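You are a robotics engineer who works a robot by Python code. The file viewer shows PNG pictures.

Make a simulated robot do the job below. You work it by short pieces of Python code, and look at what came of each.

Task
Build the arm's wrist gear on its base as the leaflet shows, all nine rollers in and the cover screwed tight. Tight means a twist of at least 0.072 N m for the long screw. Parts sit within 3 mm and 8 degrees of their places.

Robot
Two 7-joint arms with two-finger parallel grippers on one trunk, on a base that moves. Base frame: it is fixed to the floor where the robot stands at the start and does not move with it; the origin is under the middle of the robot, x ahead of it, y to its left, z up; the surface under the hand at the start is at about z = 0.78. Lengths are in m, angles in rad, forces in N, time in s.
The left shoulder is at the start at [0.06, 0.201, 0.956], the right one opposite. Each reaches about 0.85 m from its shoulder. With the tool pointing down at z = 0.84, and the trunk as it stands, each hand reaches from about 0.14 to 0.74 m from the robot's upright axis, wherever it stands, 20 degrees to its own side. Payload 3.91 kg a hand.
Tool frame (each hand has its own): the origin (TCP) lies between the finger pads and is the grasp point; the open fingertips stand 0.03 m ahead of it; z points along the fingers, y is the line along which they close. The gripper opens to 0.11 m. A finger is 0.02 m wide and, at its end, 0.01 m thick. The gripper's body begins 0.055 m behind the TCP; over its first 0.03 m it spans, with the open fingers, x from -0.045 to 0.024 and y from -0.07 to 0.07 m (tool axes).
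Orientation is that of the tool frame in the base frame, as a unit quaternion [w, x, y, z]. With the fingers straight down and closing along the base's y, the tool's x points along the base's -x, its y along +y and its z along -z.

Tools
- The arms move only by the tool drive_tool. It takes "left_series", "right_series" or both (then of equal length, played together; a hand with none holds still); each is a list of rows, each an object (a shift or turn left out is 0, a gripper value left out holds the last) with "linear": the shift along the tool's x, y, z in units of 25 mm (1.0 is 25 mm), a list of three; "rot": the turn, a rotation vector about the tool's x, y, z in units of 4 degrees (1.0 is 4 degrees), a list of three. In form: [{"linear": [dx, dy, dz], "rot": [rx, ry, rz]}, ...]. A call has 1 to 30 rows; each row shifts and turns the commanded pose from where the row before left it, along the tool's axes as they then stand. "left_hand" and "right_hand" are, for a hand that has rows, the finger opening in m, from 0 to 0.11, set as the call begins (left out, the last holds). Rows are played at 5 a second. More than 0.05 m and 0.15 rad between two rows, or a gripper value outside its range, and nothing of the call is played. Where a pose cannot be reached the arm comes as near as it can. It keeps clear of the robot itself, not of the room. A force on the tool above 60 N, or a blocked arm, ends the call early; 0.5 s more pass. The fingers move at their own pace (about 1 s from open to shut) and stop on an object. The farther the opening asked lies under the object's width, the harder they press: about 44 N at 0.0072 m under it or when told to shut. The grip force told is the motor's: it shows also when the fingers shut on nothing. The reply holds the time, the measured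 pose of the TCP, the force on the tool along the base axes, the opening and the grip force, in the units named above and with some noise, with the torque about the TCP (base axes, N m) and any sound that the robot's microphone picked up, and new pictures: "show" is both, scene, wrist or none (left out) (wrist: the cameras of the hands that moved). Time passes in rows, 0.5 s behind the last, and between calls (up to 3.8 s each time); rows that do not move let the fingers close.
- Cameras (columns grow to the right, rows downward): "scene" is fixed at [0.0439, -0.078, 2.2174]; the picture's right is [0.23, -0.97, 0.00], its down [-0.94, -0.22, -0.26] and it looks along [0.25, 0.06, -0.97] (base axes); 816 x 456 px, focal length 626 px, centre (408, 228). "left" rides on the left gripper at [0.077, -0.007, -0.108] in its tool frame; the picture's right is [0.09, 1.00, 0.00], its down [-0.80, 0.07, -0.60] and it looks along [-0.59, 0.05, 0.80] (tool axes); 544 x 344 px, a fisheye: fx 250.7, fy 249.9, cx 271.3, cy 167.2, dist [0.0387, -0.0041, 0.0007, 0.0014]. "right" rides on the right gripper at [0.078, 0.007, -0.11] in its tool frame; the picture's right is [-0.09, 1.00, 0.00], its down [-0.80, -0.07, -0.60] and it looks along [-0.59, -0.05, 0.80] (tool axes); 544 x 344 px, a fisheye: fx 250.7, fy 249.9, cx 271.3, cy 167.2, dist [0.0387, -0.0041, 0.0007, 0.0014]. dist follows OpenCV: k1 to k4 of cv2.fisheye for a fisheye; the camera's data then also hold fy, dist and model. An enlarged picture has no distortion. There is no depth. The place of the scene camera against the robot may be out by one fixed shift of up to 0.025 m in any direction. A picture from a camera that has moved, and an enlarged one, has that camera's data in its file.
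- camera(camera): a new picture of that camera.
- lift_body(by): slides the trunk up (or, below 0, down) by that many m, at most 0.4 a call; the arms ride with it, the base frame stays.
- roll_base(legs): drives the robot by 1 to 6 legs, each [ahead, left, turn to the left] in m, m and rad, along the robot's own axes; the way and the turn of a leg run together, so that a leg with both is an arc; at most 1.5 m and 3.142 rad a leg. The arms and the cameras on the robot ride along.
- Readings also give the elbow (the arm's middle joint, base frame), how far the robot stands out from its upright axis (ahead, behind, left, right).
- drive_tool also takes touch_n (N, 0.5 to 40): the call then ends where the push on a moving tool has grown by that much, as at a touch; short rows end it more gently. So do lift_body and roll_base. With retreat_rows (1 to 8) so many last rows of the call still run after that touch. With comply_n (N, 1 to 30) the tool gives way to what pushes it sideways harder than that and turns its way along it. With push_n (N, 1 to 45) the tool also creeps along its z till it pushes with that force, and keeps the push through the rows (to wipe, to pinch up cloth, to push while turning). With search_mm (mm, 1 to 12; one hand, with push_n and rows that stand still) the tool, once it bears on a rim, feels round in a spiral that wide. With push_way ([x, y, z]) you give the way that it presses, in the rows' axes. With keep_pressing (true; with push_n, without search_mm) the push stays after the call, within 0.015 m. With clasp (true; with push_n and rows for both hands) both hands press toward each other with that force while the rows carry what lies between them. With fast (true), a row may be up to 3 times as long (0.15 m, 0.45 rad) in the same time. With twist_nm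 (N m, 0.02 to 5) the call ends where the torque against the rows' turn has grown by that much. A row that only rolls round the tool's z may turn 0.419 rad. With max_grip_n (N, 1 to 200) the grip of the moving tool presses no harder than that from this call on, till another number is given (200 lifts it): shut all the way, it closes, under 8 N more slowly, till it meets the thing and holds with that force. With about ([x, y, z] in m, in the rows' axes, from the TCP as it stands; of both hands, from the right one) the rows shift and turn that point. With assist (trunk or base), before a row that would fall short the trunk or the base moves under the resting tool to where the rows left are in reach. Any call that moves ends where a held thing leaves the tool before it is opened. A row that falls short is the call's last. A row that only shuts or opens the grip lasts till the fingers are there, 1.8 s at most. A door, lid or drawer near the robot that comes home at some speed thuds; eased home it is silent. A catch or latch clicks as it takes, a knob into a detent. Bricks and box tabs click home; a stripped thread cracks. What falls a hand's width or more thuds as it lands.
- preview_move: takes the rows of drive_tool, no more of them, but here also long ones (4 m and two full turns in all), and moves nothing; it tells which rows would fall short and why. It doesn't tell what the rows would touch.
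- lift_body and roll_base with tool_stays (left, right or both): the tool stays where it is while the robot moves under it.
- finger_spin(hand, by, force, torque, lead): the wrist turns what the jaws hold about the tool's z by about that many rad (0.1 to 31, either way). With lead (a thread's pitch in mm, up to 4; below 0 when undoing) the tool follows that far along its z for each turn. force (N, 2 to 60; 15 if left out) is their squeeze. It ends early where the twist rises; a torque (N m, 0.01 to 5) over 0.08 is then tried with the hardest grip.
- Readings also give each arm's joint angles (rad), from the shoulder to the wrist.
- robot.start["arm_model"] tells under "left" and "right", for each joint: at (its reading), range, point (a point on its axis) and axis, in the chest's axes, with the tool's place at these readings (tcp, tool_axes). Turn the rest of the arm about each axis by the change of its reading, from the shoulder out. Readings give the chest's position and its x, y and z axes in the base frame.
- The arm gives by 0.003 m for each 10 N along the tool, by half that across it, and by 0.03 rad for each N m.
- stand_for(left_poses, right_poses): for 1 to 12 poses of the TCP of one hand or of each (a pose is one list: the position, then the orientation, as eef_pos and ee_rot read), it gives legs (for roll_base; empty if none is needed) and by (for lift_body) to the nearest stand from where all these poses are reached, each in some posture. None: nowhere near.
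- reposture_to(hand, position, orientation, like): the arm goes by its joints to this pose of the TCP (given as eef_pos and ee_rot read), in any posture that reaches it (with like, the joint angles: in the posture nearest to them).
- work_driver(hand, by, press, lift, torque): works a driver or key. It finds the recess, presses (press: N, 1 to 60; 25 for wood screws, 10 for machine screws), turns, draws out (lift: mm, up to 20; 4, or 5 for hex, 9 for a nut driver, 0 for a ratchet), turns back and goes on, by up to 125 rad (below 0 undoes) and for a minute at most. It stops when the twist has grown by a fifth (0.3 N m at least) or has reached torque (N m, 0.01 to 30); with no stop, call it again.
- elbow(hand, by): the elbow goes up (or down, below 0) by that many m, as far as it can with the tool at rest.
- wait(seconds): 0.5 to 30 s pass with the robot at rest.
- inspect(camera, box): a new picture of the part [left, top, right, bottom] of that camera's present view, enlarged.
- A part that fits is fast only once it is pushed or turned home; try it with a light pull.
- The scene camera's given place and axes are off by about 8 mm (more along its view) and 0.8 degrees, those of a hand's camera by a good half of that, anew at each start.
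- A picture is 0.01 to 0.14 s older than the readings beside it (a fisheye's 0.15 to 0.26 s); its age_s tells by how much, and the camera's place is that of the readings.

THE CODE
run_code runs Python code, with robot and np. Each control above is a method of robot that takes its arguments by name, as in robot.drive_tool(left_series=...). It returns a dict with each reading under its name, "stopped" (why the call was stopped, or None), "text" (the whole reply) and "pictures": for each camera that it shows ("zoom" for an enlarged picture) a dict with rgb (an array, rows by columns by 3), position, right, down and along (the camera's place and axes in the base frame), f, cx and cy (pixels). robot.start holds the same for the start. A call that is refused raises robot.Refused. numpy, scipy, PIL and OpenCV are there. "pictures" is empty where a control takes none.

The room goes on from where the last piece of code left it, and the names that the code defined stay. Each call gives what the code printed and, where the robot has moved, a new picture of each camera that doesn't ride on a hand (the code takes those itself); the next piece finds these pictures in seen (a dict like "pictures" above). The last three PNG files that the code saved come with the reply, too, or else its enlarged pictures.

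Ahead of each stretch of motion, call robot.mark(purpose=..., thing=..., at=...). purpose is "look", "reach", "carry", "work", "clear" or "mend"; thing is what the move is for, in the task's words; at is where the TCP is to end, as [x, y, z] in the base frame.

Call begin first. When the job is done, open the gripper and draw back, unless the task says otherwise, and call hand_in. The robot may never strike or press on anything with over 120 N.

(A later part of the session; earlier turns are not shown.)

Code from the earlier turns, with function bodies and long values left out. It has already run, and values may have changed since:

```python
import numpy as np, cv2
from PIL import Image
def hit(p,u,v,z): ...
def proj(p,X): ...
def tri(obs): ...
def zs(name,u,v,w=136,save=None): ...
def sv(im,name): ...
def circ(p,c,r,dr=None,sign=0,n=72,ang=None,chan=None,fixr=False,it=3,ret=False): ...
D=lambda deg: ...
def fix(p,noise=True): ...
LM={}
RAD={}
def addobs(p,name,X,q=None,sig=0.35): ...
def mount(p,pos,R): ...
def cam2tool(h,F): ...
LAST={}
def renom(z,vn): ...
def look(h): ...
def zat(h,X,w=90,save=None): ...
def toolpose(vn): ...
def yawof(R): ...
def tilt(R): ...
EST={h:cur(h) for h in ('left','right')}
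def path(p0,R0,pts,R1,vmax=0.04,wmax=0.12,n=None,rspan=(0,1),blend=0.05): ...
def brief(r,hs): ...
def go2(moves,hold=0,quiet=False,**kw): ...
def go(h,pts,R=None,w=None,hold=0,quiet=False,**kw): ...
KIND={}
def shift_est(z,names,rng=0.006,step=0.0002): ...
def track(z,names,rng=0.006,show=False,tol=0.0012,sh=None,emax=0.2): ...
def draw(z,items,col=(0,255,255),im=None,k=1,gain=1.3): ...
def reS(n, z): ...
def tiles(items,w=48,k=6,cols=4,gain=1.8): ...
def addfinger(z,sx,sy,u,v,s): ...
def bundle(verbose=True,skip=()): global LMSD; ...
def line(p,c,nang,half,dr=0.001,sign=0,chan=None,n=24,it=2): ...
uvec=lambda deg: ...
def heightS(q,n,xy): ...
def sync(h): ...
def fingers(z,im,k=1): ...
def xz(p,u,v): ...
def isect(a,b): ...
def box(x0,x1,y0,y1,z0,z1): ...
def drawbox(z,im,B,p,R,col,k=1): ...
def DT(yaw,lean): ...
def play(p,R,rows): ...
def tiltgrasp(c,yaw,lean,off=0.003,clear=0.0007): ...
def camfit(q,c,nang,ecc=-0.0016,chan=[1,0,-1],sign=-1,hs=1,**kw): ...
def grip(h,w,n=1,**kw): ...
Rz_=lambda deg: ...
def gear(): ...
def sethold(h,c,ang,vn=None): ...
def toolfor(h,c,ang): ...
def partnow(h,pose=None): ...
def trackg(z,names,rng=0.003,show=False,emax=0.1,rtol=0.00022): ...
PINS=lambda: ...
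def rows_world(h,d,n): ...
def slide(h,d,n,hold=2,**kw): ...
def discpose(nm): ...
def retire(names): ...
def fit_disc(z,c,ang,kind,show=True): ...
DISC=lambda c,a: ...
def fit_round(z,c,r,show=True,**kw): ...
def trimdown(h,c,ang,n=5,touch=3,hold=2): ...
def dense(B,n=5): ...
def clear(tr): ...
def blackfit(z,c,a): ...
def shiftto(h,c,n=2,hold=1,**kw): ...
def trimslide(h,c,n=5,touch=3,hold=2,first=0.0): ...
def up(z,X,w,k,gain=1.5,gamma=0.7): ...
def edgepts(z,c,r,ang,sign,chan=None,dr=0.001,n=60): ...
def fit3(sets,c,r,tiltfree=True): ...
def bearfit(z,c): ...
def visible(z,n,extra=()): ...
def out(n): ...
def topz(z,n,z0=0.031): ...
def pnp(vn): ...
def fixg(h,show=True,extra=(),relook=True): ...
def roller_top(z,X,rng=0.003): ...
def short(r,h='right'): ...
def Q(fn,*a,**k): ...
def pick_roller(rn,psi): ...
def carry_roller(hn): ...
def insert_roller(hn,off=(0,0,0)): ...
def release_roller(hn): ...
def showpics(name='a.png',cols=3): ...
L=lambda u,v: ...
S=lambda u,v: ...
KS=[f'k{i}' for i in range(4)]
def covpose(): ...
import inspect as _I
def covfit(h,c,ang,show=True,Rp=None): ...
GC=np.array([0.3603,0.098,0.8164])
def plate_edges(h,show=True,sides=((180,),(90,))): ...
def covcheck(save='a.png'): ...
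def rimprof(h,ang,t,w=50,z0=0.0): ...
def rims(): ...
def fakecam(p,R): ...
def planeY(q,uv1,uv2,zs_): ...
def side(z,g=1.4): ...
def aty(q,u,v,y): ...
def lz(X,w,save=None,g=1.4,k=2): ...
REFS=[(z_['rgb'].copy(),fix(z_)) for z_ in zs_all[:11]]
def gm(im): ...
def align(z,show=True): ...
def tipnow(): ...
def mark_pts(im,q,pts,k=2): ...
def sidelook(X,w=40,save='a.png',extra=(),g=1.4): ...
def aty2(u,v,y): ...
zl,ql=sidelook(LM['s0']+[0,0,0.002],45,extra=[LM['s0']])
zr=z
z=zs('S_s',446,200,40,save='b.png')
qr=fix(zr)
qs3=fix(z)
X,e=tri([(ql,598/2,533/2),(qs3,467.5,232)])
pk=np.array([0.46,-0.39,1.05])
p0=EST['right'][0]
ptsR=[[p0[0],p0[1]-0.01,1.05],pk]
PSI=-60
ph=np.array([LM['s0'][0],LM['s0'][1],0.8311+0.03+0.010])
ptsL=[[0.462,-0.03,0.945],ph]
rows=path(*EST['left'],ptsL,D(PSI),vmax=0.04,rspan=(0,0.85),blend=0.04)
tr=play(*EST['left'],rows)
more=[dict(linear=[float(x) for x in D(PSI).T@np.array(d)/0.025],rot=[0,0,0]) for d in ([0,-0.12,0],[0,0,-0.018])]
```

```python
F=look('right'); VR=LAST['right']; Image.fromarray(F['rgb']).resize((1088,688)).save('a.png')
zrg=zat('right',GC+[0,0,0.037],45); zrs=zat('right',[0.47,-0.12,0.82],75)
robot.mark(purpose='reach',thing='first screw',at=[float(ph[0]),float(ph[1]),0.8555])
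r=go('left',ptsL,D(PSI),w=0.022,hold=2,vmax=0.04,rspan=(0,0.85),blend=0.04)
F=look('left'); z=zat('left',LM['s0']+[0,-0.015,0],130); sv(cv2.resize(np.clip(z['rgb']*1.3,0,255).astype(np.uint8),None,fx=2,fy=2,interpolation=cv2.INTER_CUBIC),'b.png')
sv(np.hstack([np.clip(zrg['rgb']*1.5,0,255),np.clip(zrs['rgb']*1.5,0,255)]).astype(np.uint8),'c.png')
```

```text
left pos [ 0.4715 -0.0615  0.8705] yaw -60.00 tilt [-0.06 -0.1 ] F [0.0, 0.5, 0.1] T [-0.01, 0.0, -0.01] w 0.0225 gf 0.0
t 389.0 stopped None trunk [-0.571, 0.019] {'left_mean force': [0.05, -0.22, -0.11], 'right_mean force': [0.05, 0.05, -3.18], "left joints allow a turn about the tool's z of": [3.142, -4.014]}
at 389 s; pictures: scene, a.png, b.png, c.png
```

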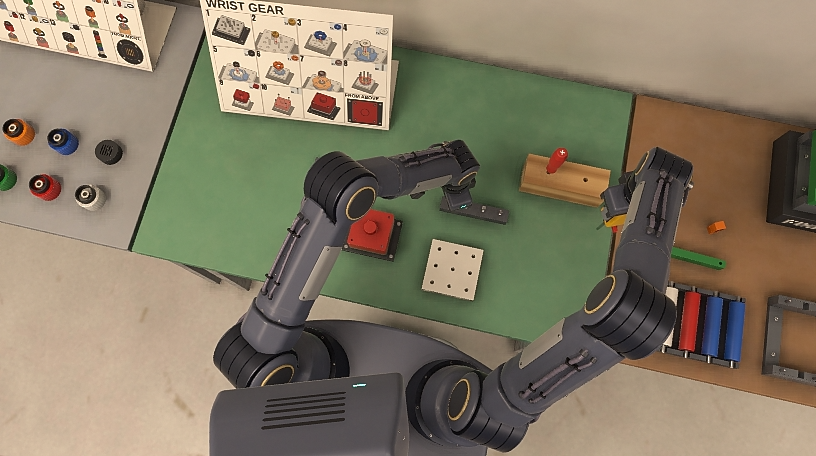

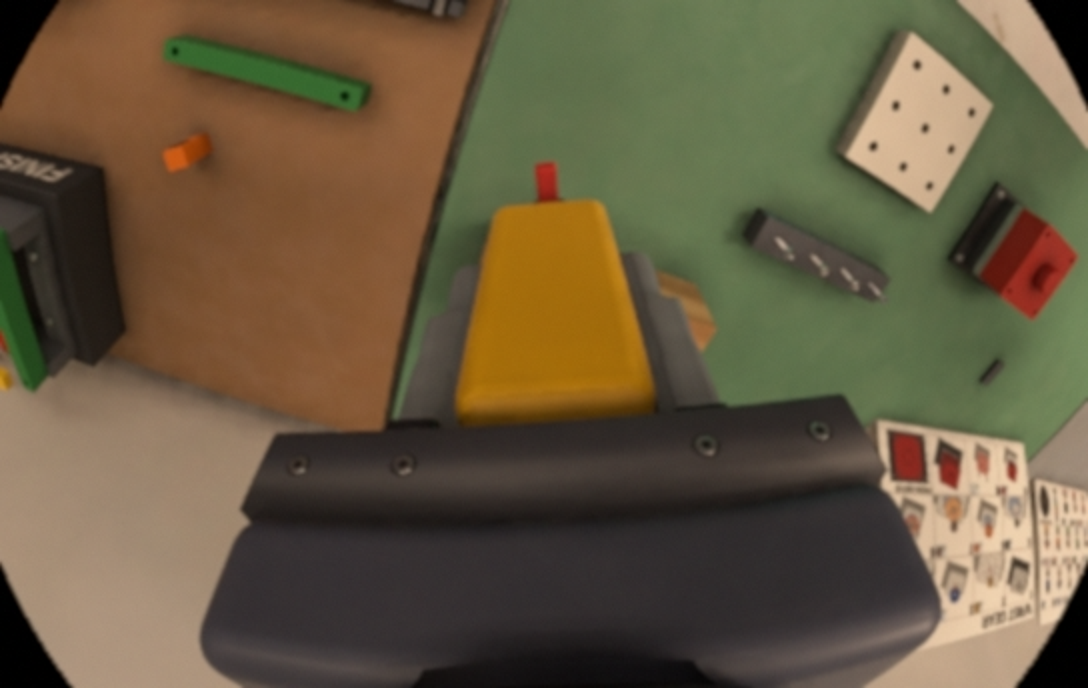

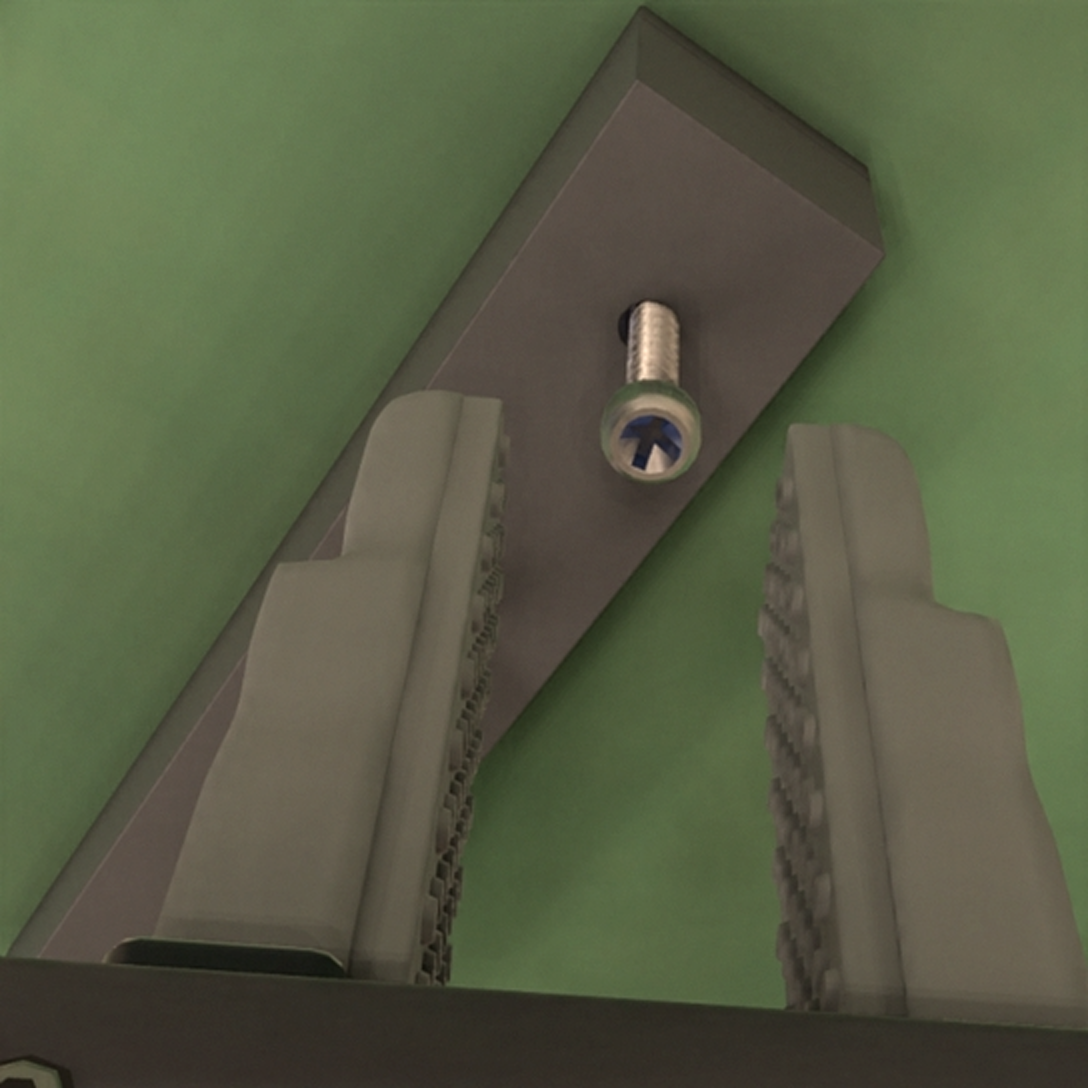

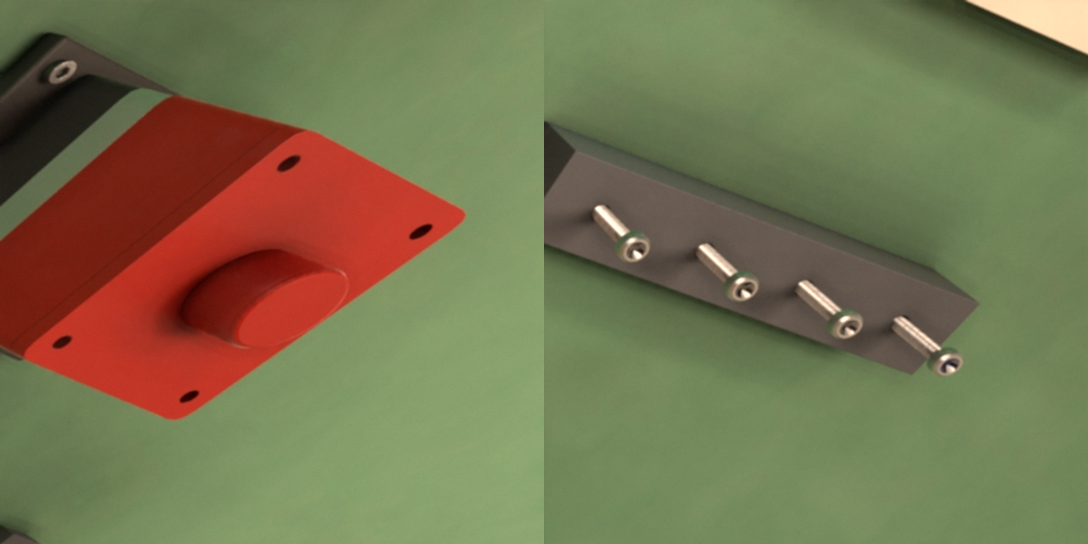

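```python
ZH=0.8311
def headfit(z,c,show=True):
    q=fix(z); c1,r1,e1=circ(q,c,0.0029,dr=0.0016,sign=1); c1,r1,e1=circ(q,c1,0.0029,dr=0.0007,sign=1)
    if show: print('head',((c1-c)*1e3).round(2),round(r1*1e3,2),round(e1,3))
    return c1,r1,e1
z=zat('left',LM['s0'],60); cc,rr,e=headfit(z,LM['s0']); p,R=toolpose(LAST['left']); print('in tool',(R.T@(cc-p)*1e3).round(2))
sv(draw(z,[(cc,rr)],k=2,gain=1.3),'a.png')
# right reference view
for n in KS:
    q=fix(zrg); c,r_,e_=circ(q,LM[n],RAD[n],dr=0.003,**KIND[n]); c,r_,e_=circ(q,c,RAD[n],dr=0.0012,**KIND[n]); print('R',n,((c-LM[n])*1e3).round(2),round(r_*1e3,2),round(e_,3))
```

```text
head [0.24 0.35 0.  ] 2.78 0.052
in tool [ 1.72  0.77 39.91]
R k0 [0.9  0.73 0.  ] 2.63 0.108
R k1 [1.   0.65 0.  ] 2.64 0.09
R k2 [1.09 0.6  0.  ] 2.67 0.079
R k3 [0.9  0.65 0.  ] 2.65 0.078
at 389 s; pictures: a.png
```

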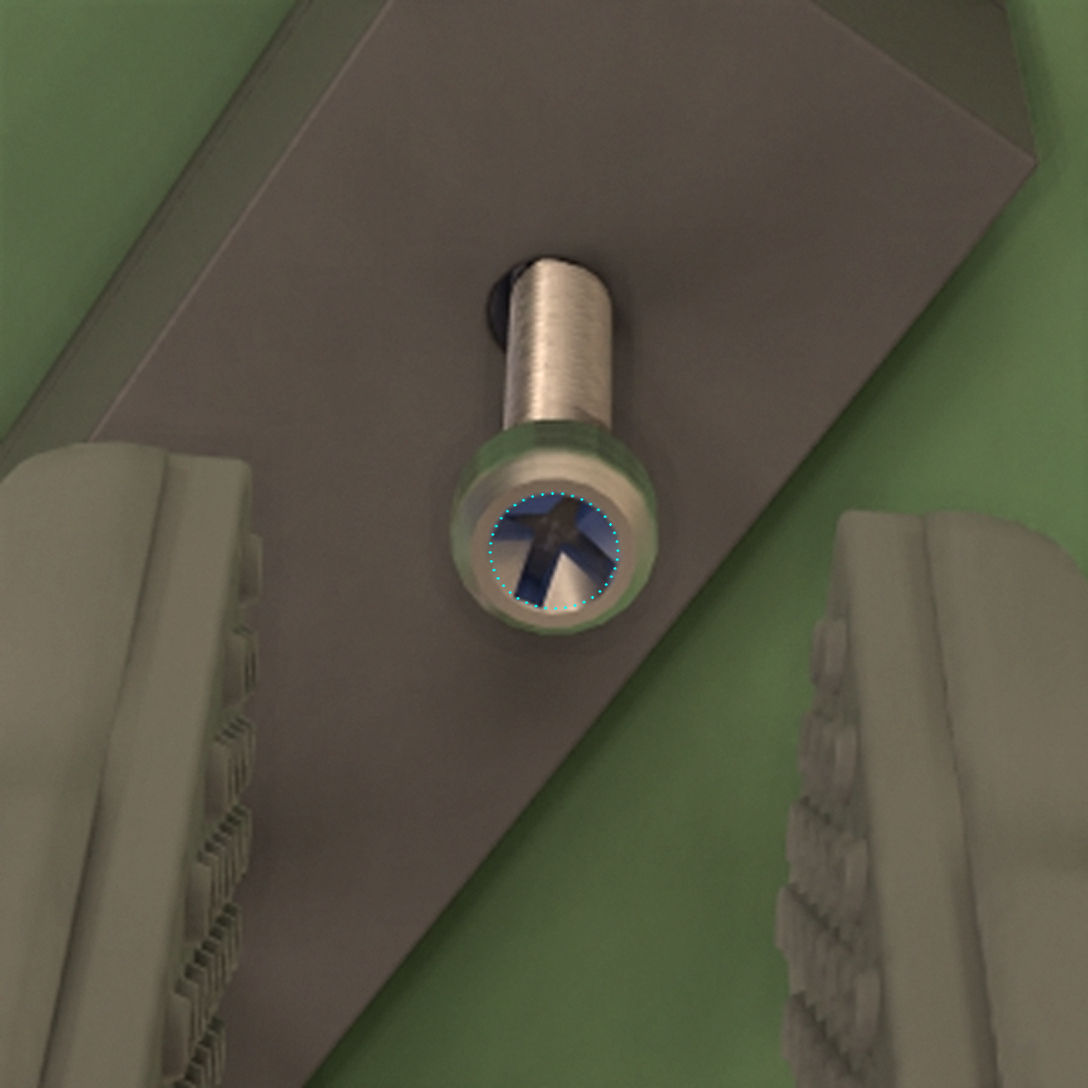

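```python
KR={}
for n in KS:
    q=fix(zrg); c,r_,e_=circ(q,LM[n],RAD[n],dr=0.003,**KIND[n]); c,r_,e_=circ(q,c,RAD[n],dr=0.0012,**KIND[n]); addobs(zrg,n,c,q,sig=0.5)
pnp(VR); REFS_L=REFS; REFS_R=[(zrg['rgb'].copy(),fix(zrg)),(zrs['rgb'].copy(),fix(zrs))]
sync('left'); d=R@np.array([0.0011,0.0001,0.0399-0.0232])
r=slide('left',d,4,hold=0)
r=grip('left',0.0,1,max_grip_n=15)
F=look('left'); p,R=toolpose(LAST['left']); z=zat('left',p+R@[0,0,0.03],70); cc,rr,e=headfit(z,np.r_[(p+R@[0,0,0.0232])[:2],ZH]); print('in tool',(R.T@(cc-p)*1e3).round(2))
sv(draw(z,[(cc,rr)],k=2,gain=1.3),'a.png')
def rz(X,w,save=None,g=1.6):
    LAST['right']=VR; z=zat('right',X,w)
    if save: sv(cv2.resize(np.clip(z['rgb']*g,0,255).astype(np.uint8),None,fx=2,fy=2,interpolation=cv2.INTER_CUBIC),save)
    return z
zr=rz(LM['s0'],45,'b.png')
```

```text
left pos [ 0.4693 -0.0586  0.8528] yaw -60.00 tilt [-0.1   0.06] F [-0.1, 0.5, 0.7] T [0.02, -0.06, 0.0] w 0.0225 gf 0.0
t 390.3 stopped None trunk [-0.571, 0.019] {"left joints allow a turn about the tool's z of": [3.142, -4.014]}
left pos [ 0.4698 -0.0591  0.8531] yaw -60.00 tilt [-0.3   0.17] F [-0.2, -0.6, -0.5] T [-0.01, -0.02, 0.0] w 0.0082 gf 14.3
t 391.6 stopped None trunk [-0.571, 0.019] {'left_mean force': [0.04, -0.22, -0.19], 'right_mean force': [-0.16, 0.02, -3.34], "left joints allow a turn about the tool's z of": [3.142, -4.014]}
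head [ 0.5  -1.31  0.  ] 2.81 0.054
in tool [-1.38 -0.22 22.65]
at 392 s; pictures: scene, a.png, b.png
```

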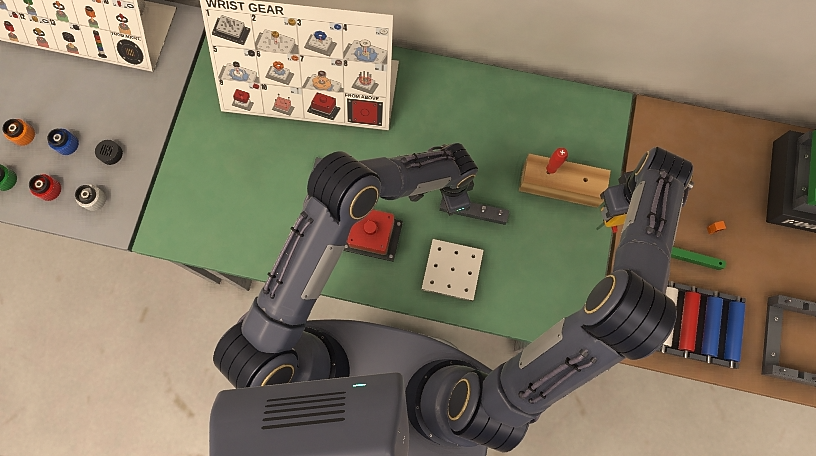

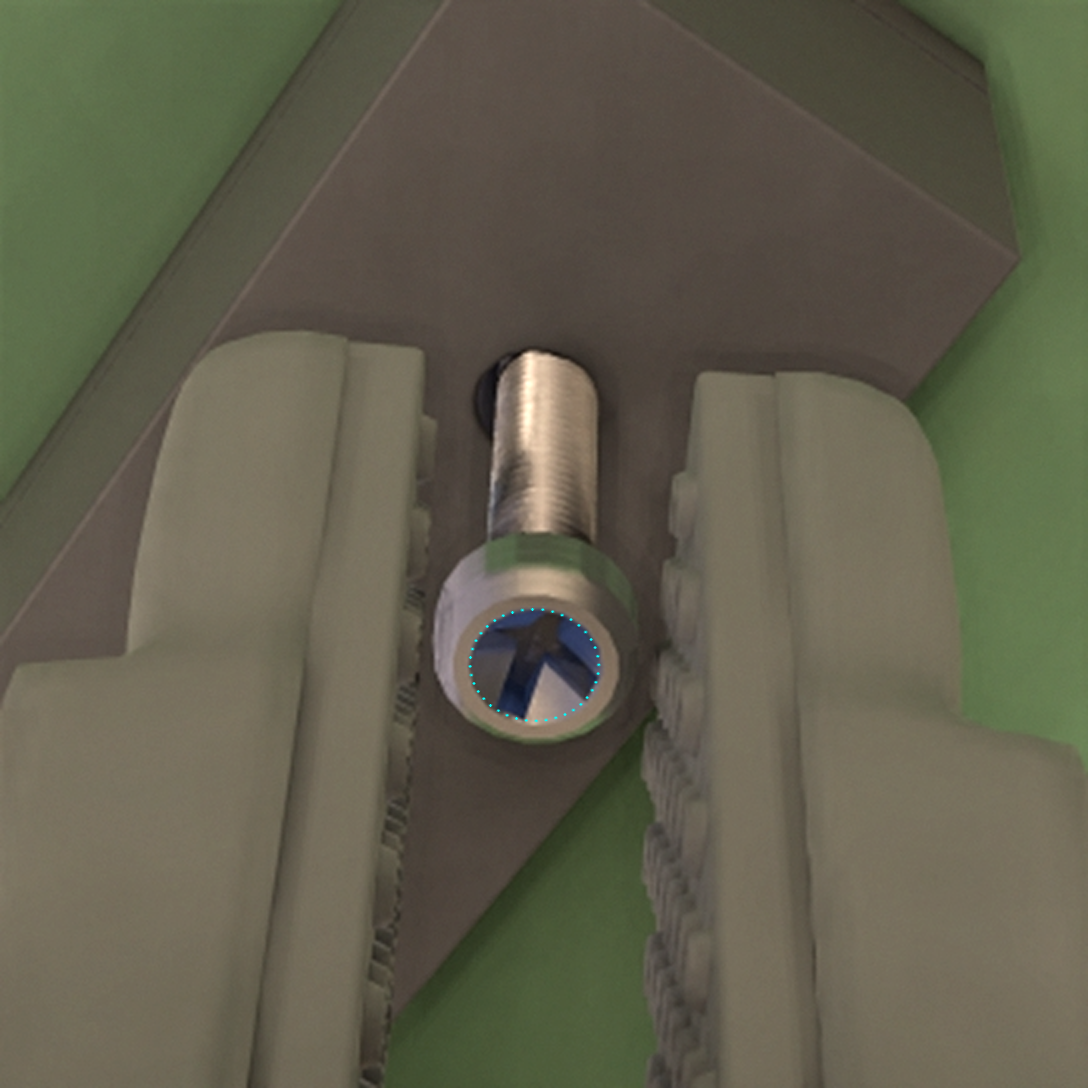

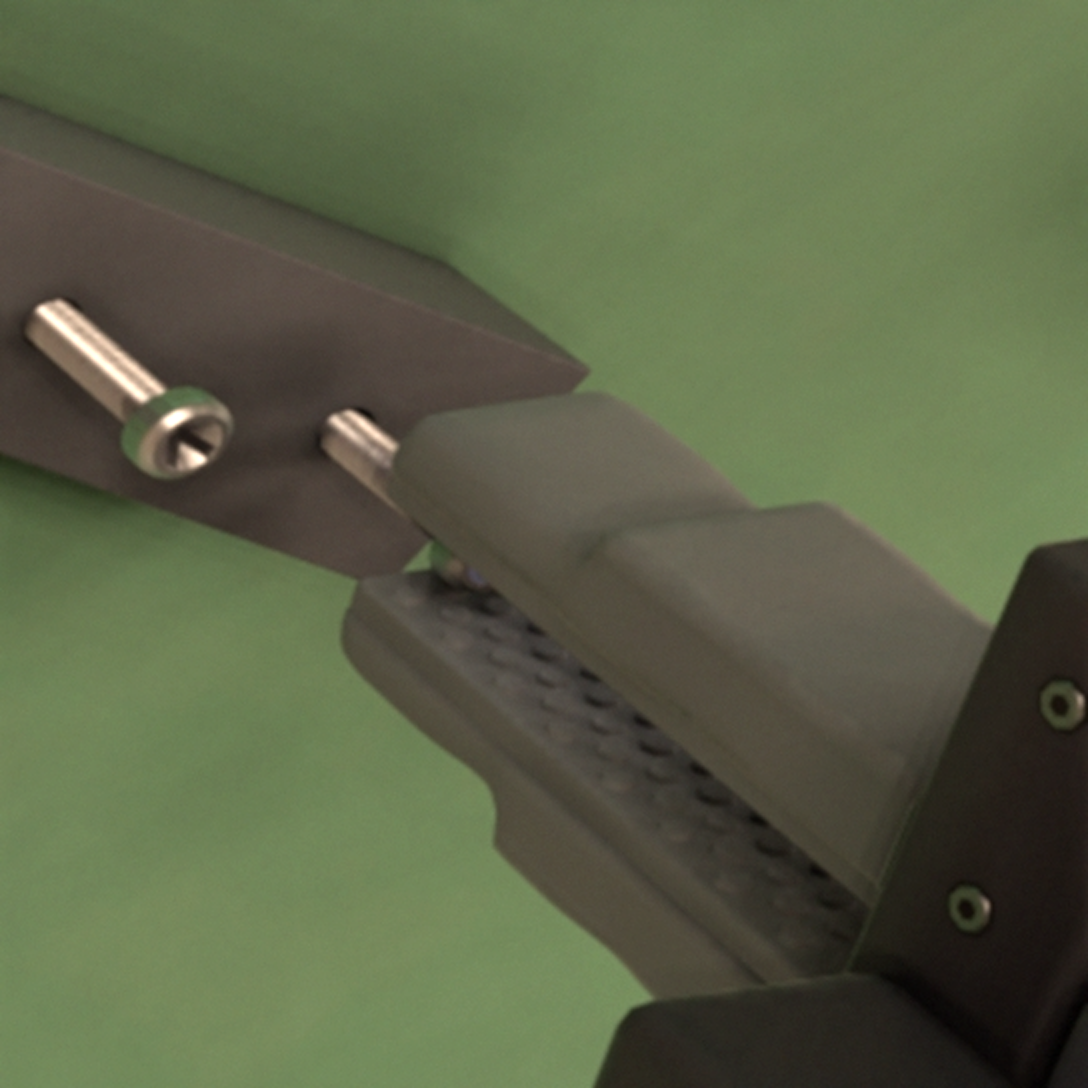

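```python
HEAD=R.T@(cc-p); retire(['s0']); SL=0.049
def kfix(show=True,skip=()):
    """new left view, fixed on the cover holes that can be seen"""
    F=look('left'); got=[]; ex=[(GC[:2],0.015,0.853,0.872)]+[(LM[n][:2],0.0048,0.853,0.868) for n in KFILL]
    p,R=toolpose(LAST['left'])
    for n in KS+['b0','b1','b2','b3']:
        if n in KFILL or n in skip: continue
        u,v=proj(fix(F),LM[n])[0]
        if not(20<u<524 and 12<v<330 and np.hypot(u-271,v-167)<260): continue
        o=fix(F)['position']; S=LM[n]+(o-LM[n])*np.linspace(0.002,0.8,300)[:,None]
        if n[0]=='b' and ((np.abs(S[:,:2]-GC[:2]).max(1)<0.049)&(S[:,2]<0.8535)).any(): continue
        if not visible(F,n,ex): continue
        z=zat('left',LM[n],50); q=fix(z); c,r_,e=circ(q,LM[n],RAD[n],dr=0.0018,**KIND[n]); c,r_,e=circ(q,c,RAD[n],dr=0.0007,**KIND[n])
        ok=abs(r_-RAD[n])<0.0002 and e<0.08 and np.linalg.norm(c-LM[n])<0.002
        if ok: addobs(z,n,c,q,sig=0.4*(2 if n[0]=='b' else 1)); got.append(n)
        if show: print(n,((c-LM[n])*1e3).round(2),round(r_*1e3,2),round(e,3),'' if ok else 'REJ')
    pnp(LAST['left']); return got
KFILL=[]
hn='k2'; sync('left'); p0,R0_=EST['left']; ph=LM[hn]+[0,0,0.009]-R0_@(HEAD+[0,0,SL])
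robot.mark(purpose='carry',thing='first screw',at=[float(ph[0]),float(ph[1]),float(ph[2]-0.045)])
r=go('left',[[p0[0],p0[1],0.965],ph+[0,0,0.028],ph],None,hold=2,blend=0.03,vmax=0.03)
print(kfix()); p,R=toolpose(LAST['left'])
z=zat('left',p+R@(HEAD+[0,0,0.035]),70); zl=z
sv(draw(z,[(p+R@HEAD,0.0028),(p+R@(HEAD+[0,0,SL]),0.0025),(LM[hn],0.0028)],k=2,gain=1.4),'a.png')
zr=rz(LM[hn]+[0,0,0.02],40,'b.png')
```

```text
left pos [0.3266 0.1346 0.9329] yaw -60.00 tilt [-0.14  0.21] F [0.1, 0.7, 0.1] T [0.01, -0.04, -0.03] w 0.0082 gf 15.2
t 396.0 stopped None trunk [-0.571, 0.019] {'left_mean force': [-0.07, -0.03, -0.19], 'right_mean force': [0.04, -0.11, -3.2], "left joints allow a turn about the tool's z of": [3.142, -4.887]}
k1 [-0.19  1.23  0.  ] 2.8 0.032 
k2 [-0.05  1.35  0.  ] 2.82 0.022 
b1 [-0.14  1.31  0.  ] 3.99 0.023 
b2 [-0.06  1.36  0.  ] 3.95 0.028 
['k1', 'k2', 'b1', 'b2']
at 396 s; pictures: scene, a.png, b.png
```

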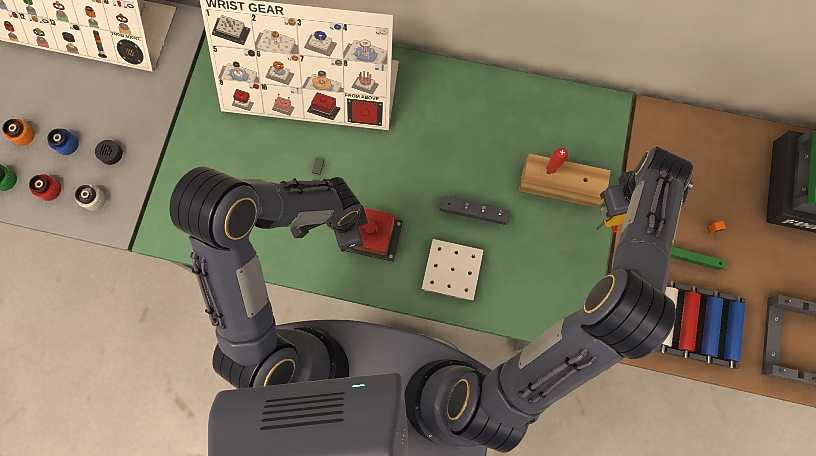

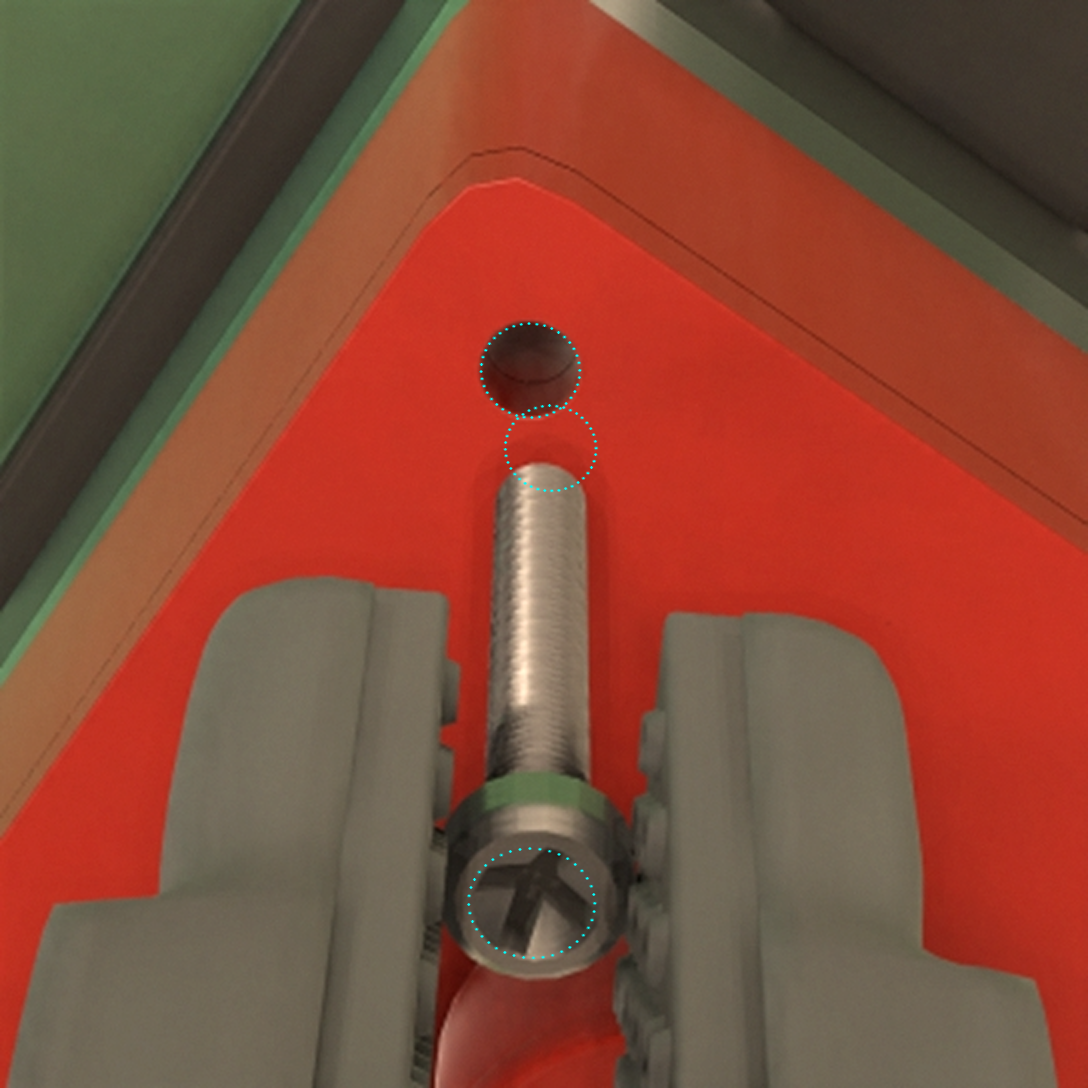

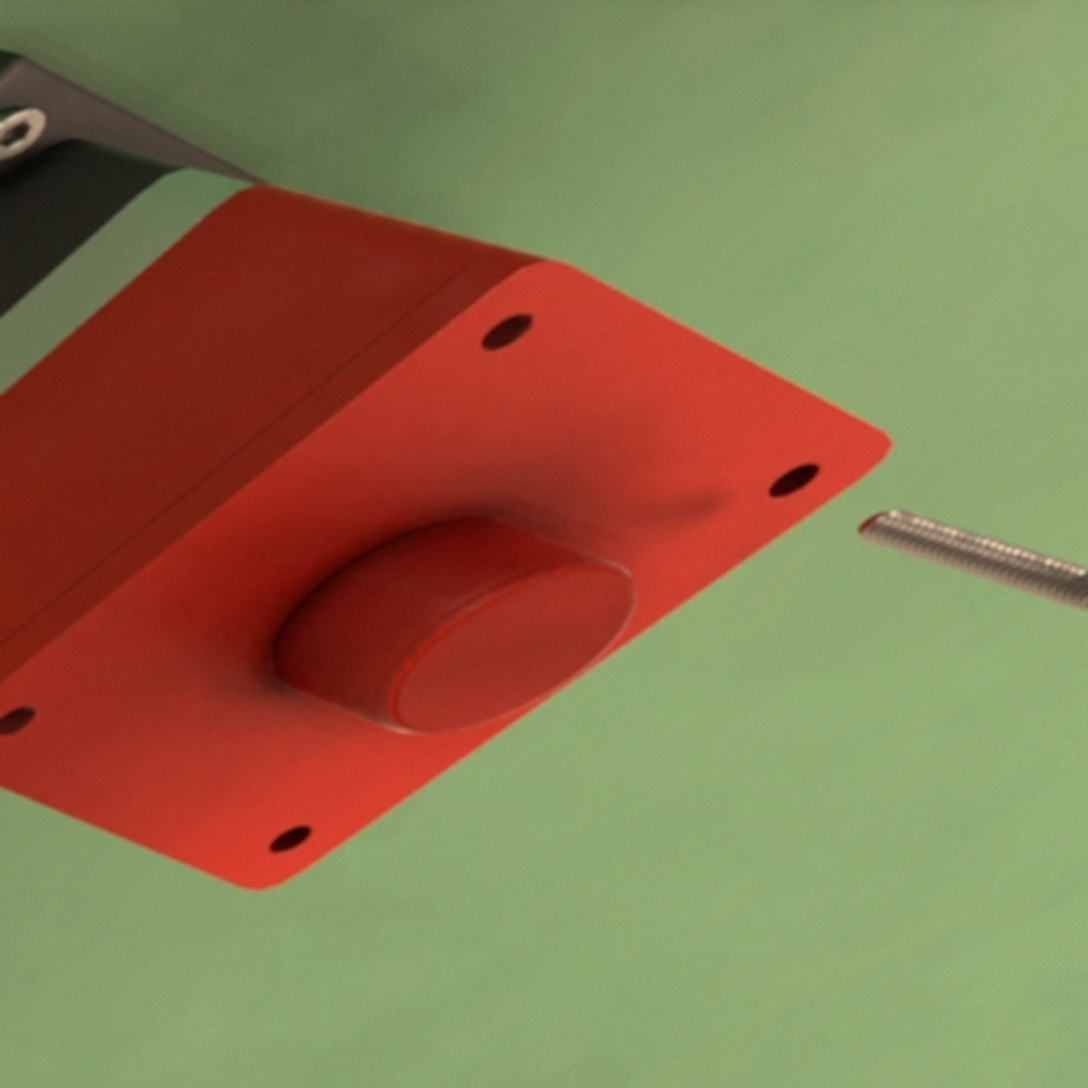

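```python
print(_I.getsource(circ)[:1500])
REFS=REFS_R; qr=align(zr); print('hole in right view',proj(qr,LM[hn])[0]*2)
ql=fix(zl); X,e=tri([(ql,541.5/2,505/2),(qr,879/2,524/2)]); print('tip',((X-LM[hn])*1e3).round(2),np.round(np.array(e)*1e3,2),'in tool',(R.T@(X-p)*1e3).round(2),'head',HEAD*1e3)
ang0=np.degrees(np.arctan2(R[1,0],R[0,0])); print(ang0)
```

```text
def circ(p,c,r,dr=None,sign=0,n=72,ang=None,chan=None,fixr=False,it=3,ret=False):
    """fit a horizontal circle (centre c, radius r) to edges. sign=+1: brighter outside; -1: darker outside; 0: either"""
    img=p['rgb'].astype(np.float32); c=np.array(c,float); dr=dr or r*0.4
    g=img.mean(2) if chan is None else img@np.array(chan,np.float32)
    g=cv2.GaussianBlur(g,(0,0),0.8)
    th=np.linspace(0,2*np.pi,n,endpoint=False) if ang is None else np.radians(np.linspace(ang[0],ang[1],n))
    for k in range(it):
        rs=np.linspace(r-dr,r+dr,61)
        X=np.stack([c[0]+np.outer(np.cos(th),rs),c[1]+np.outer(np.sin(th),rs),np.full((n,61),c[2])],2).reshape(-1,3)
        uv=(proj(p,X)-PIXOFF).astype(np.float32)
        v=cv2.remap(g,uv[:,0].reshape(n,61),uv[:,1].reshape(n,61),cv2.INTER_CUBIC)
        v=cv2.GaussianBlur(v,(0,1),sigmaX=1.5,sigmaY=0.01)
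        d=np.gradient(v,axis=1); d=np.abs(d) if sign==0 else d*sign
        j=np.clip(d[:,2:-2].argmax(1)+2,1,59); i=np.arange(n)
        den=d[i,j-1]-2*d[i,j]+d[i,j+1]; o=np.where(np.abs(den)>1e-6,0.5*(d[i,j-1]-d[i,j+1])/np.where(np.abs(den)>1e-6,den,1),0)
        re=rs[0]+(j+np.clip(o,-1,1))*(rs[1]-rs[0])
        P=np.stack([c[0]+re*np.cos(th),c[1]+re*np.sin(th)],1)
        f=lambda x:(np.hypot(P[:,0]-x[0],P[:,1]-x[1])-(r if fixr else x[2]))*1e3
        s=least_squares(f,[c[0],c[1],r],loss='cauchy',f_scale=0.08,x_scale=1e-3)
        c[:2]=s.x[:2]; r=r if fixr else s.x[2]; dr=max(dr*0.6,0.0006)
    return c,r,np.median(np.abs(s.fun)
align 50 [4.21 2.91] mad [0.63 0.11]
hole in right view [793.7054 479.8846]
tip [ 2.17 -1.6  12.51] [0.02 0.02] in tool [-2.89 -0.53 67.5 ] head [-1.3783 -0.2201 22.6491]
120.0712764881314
at 396 s; pictures: none, as the robot has not moved
```

```python
def tipfit(zl,head,L=0.04485,show=True):
    p,R=toolpose(LAST['left']); q=fix(zl); a0=np.degrees(np.arctan2(R[1,0],R[0,0])); best=None
    for dx in (-0.002,-0.001,0,0.001,0.002):
        c=p+R@(head+[dx,0,L]); c1,r1,e1=circ(q,c,0.00248,dr=0.0011,sign=1,chan=[1,-1.6,0],ang=(a0-85,a0+85),fixr=True,n=40)
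        if best is None or e1<best[1]: best=(c1,e1)
    t=R.T@(best[0]-p)
    if show: print('tip in tool',(t*1e3).round(2),round(best[1],3))
    return t
TS=tipfit(zl,HEAD)
def stip(): p,R=toolpose(LAST['left']); return p+R@TS
def shead(): p,R=toolpose(LAST['left']); return p+R@HEAD
sync('left'); d=LM[hn]+[0,0,0.003]-stip(); print(d*1e3); m=np.linalg.norm(d[:2]); d[:2]*=max(m-0.0004,0.5*m)/m
r=slide('left',d,3,hold=2)
print(kfix(skip=[hn])); print('tip-hole',((stip()-LM[hn])*1e3).round(2),'head-hole',((shead()-LM[hn])*1e3).round(2))
zl=zat('left',LM[hn]+[0,0,0.01],55); sv(draw(zl,[(stip(),0.00248),(LM[hn],0.0028)],k=2,gain=1.4),'a.png'); zr=rz(LM[hn]+[0,0,0.005],40,'b.png')
```

```text
tip in tool [-2.94 -0.55 67.5 ] 0.031
[-2.1659  1.6465 -9.513 ]
left pos [0.3252 0.1339 0.9257] yaw -60.00 tilt [-0.3   0.17] F [-0.2, 0.6, 0.4] T [0.02, 0.0, 0.01] w 0.0082 gf 14.7
t 397.1 stopped None trunk [-0.571, 0.019] {'left_mean force': [0.01, 0.07, -0.01], 'right_mean force': [0.0, 0.27, -3.62], "left joints allow a turn about the tool's z of": [3.142, -4.887]}
k1 [-0.29 -1.15  0.  ] 2.81 0.026 
b1 [-0.34 -1.08  0.  ] 3.99 0.031 
b2 [-0.38 -1.04  0.  ] 3.96 0.019 
['k1', 'b1', 'b2']
tip-hole [ 1.15 -0.58  3.62] head-hole [ 0.85  0.81 48.48]
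at 397 s; pictures: scene, a.png, b.png
```

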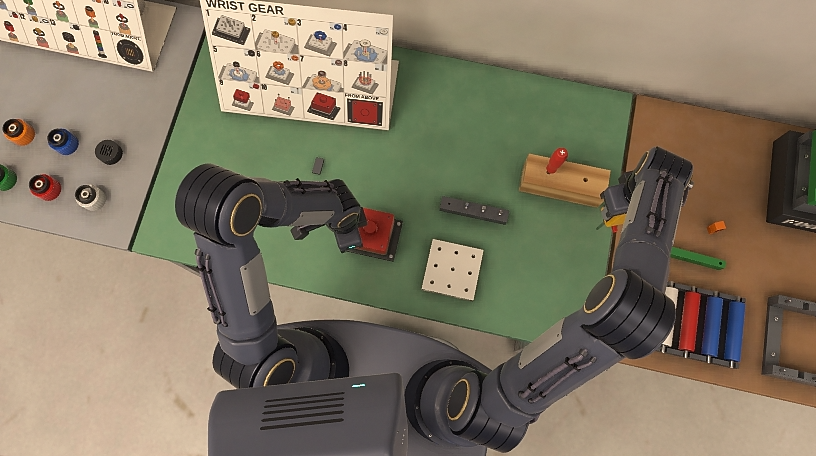

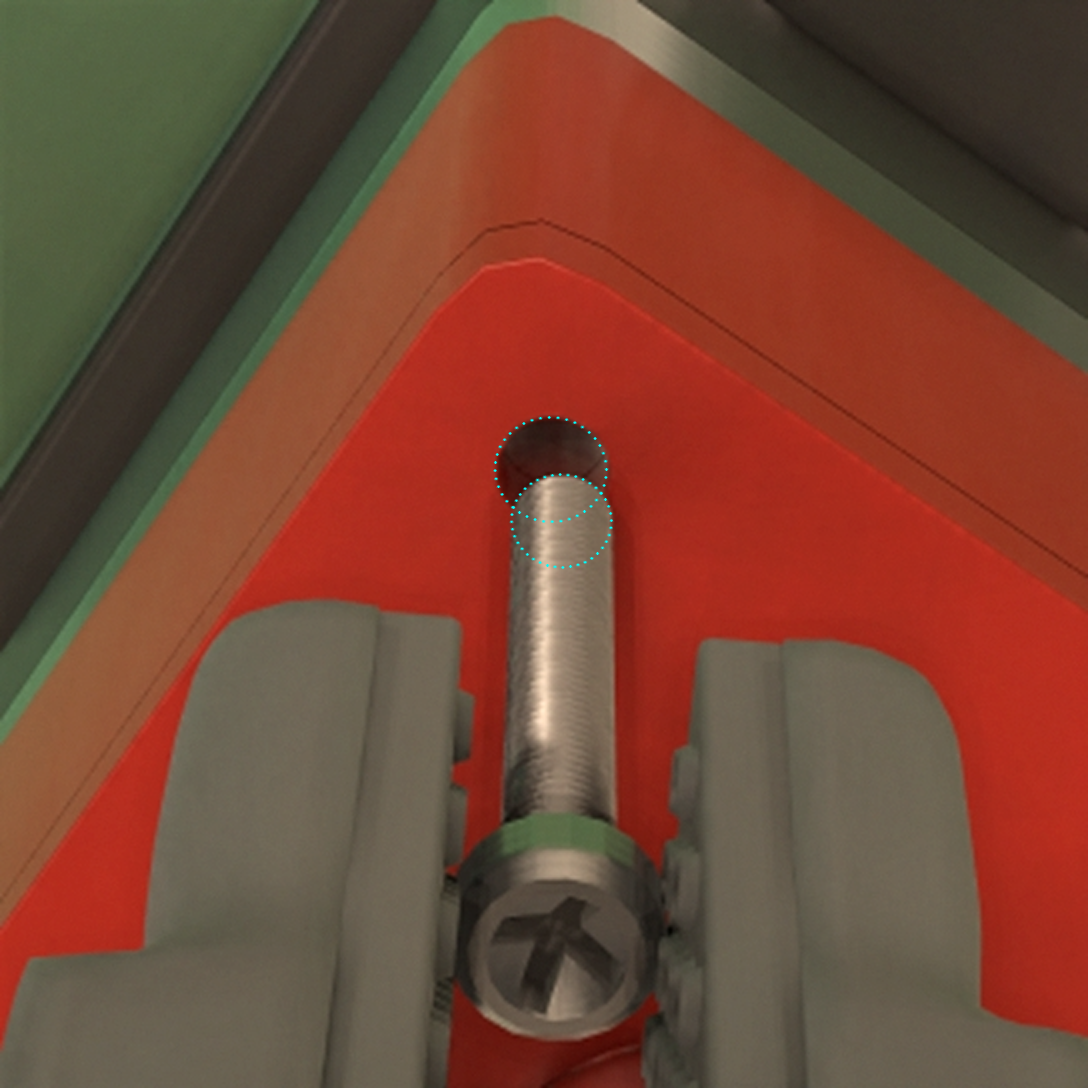

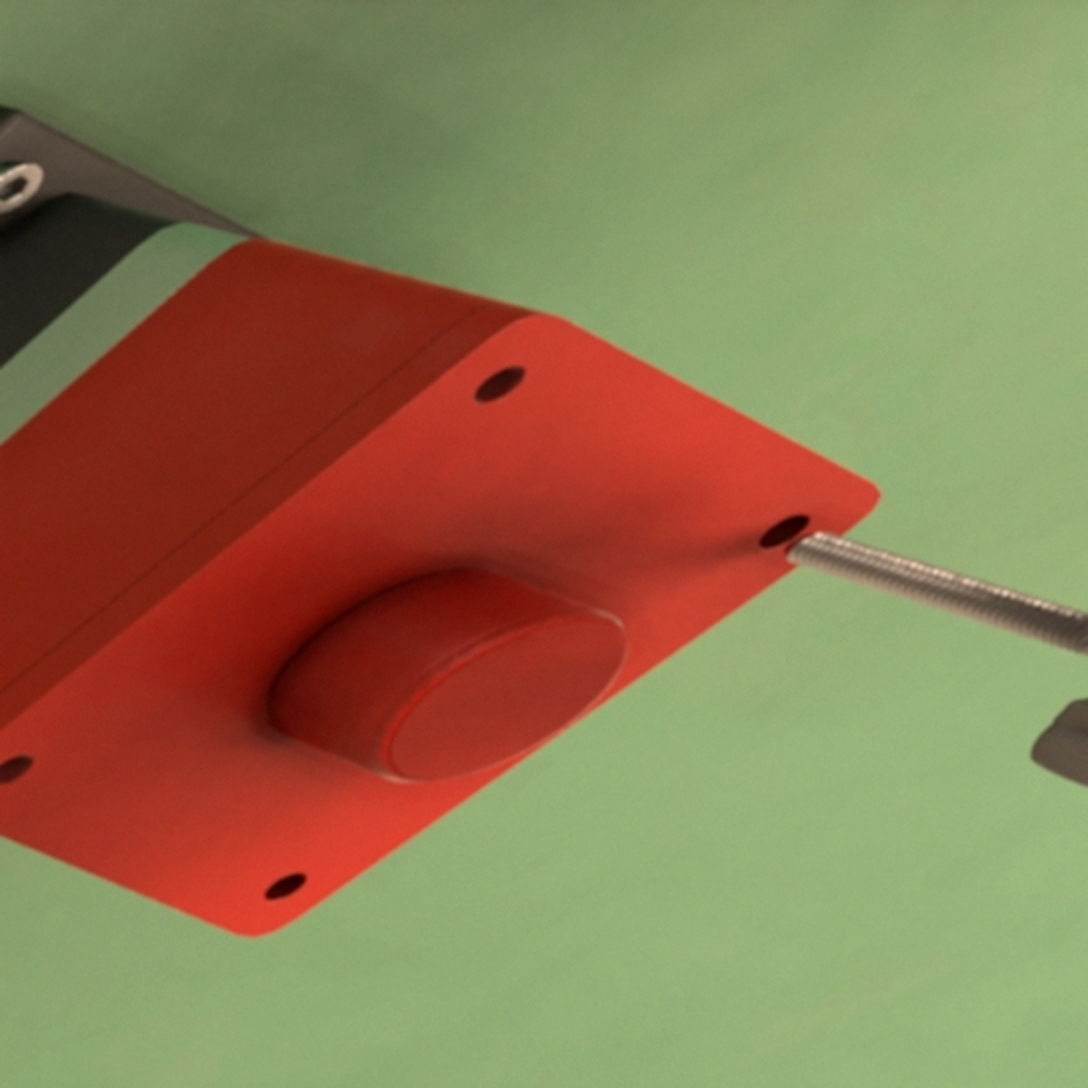

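```python
def sstate(pic=True):
    got=kfix(show=False,skip=[hn]); print(got,'tip-hole',((stip()-LM[hn])*1e3).round(2),'head-hole',((shead()-LM[hn])*1e3).round(2))
    if pic:
        zl=zat('left',LM[hn]+[0,0,0.006],55); sv(draw(zl,[(stip(),0.00248),(LM[hn],0.0028),(shead(),0.0028)],k=2,gain=1.4),'a.png'); zr=rz(LM[hn]+[0,0,0.005],40,'b.png')
sync('left'); d=LM[hn]+[0,0,0.0017]-stip(); r=slide('left',d,2,hold=2,touch_n=2); sstate()
```

```text
left pos [0.324  0.1358 0.9206] yaw -60.00 tilt [-0.14  0.21] F [-0.2, 0.8, 0.9] T [-0.01, 0.0, 0.02] w 0.0082 gf 15.5
t 398.1 stopped None trunk [-0.571, 0.019] {'left_mean force': [0.05, 0.11, 0.01], 'right_mean force': [0.02, -0.07, -3.1], "left joints allow a turn about the tool's z of": [3.142, -4.887]}
['k1', 'b1', 'b2'] tip-hole [-0.46  0.28  1.43] head-hole [-0.81  1.62 46.29]
at 398 s; pictures: scene, a.png, b.png
```

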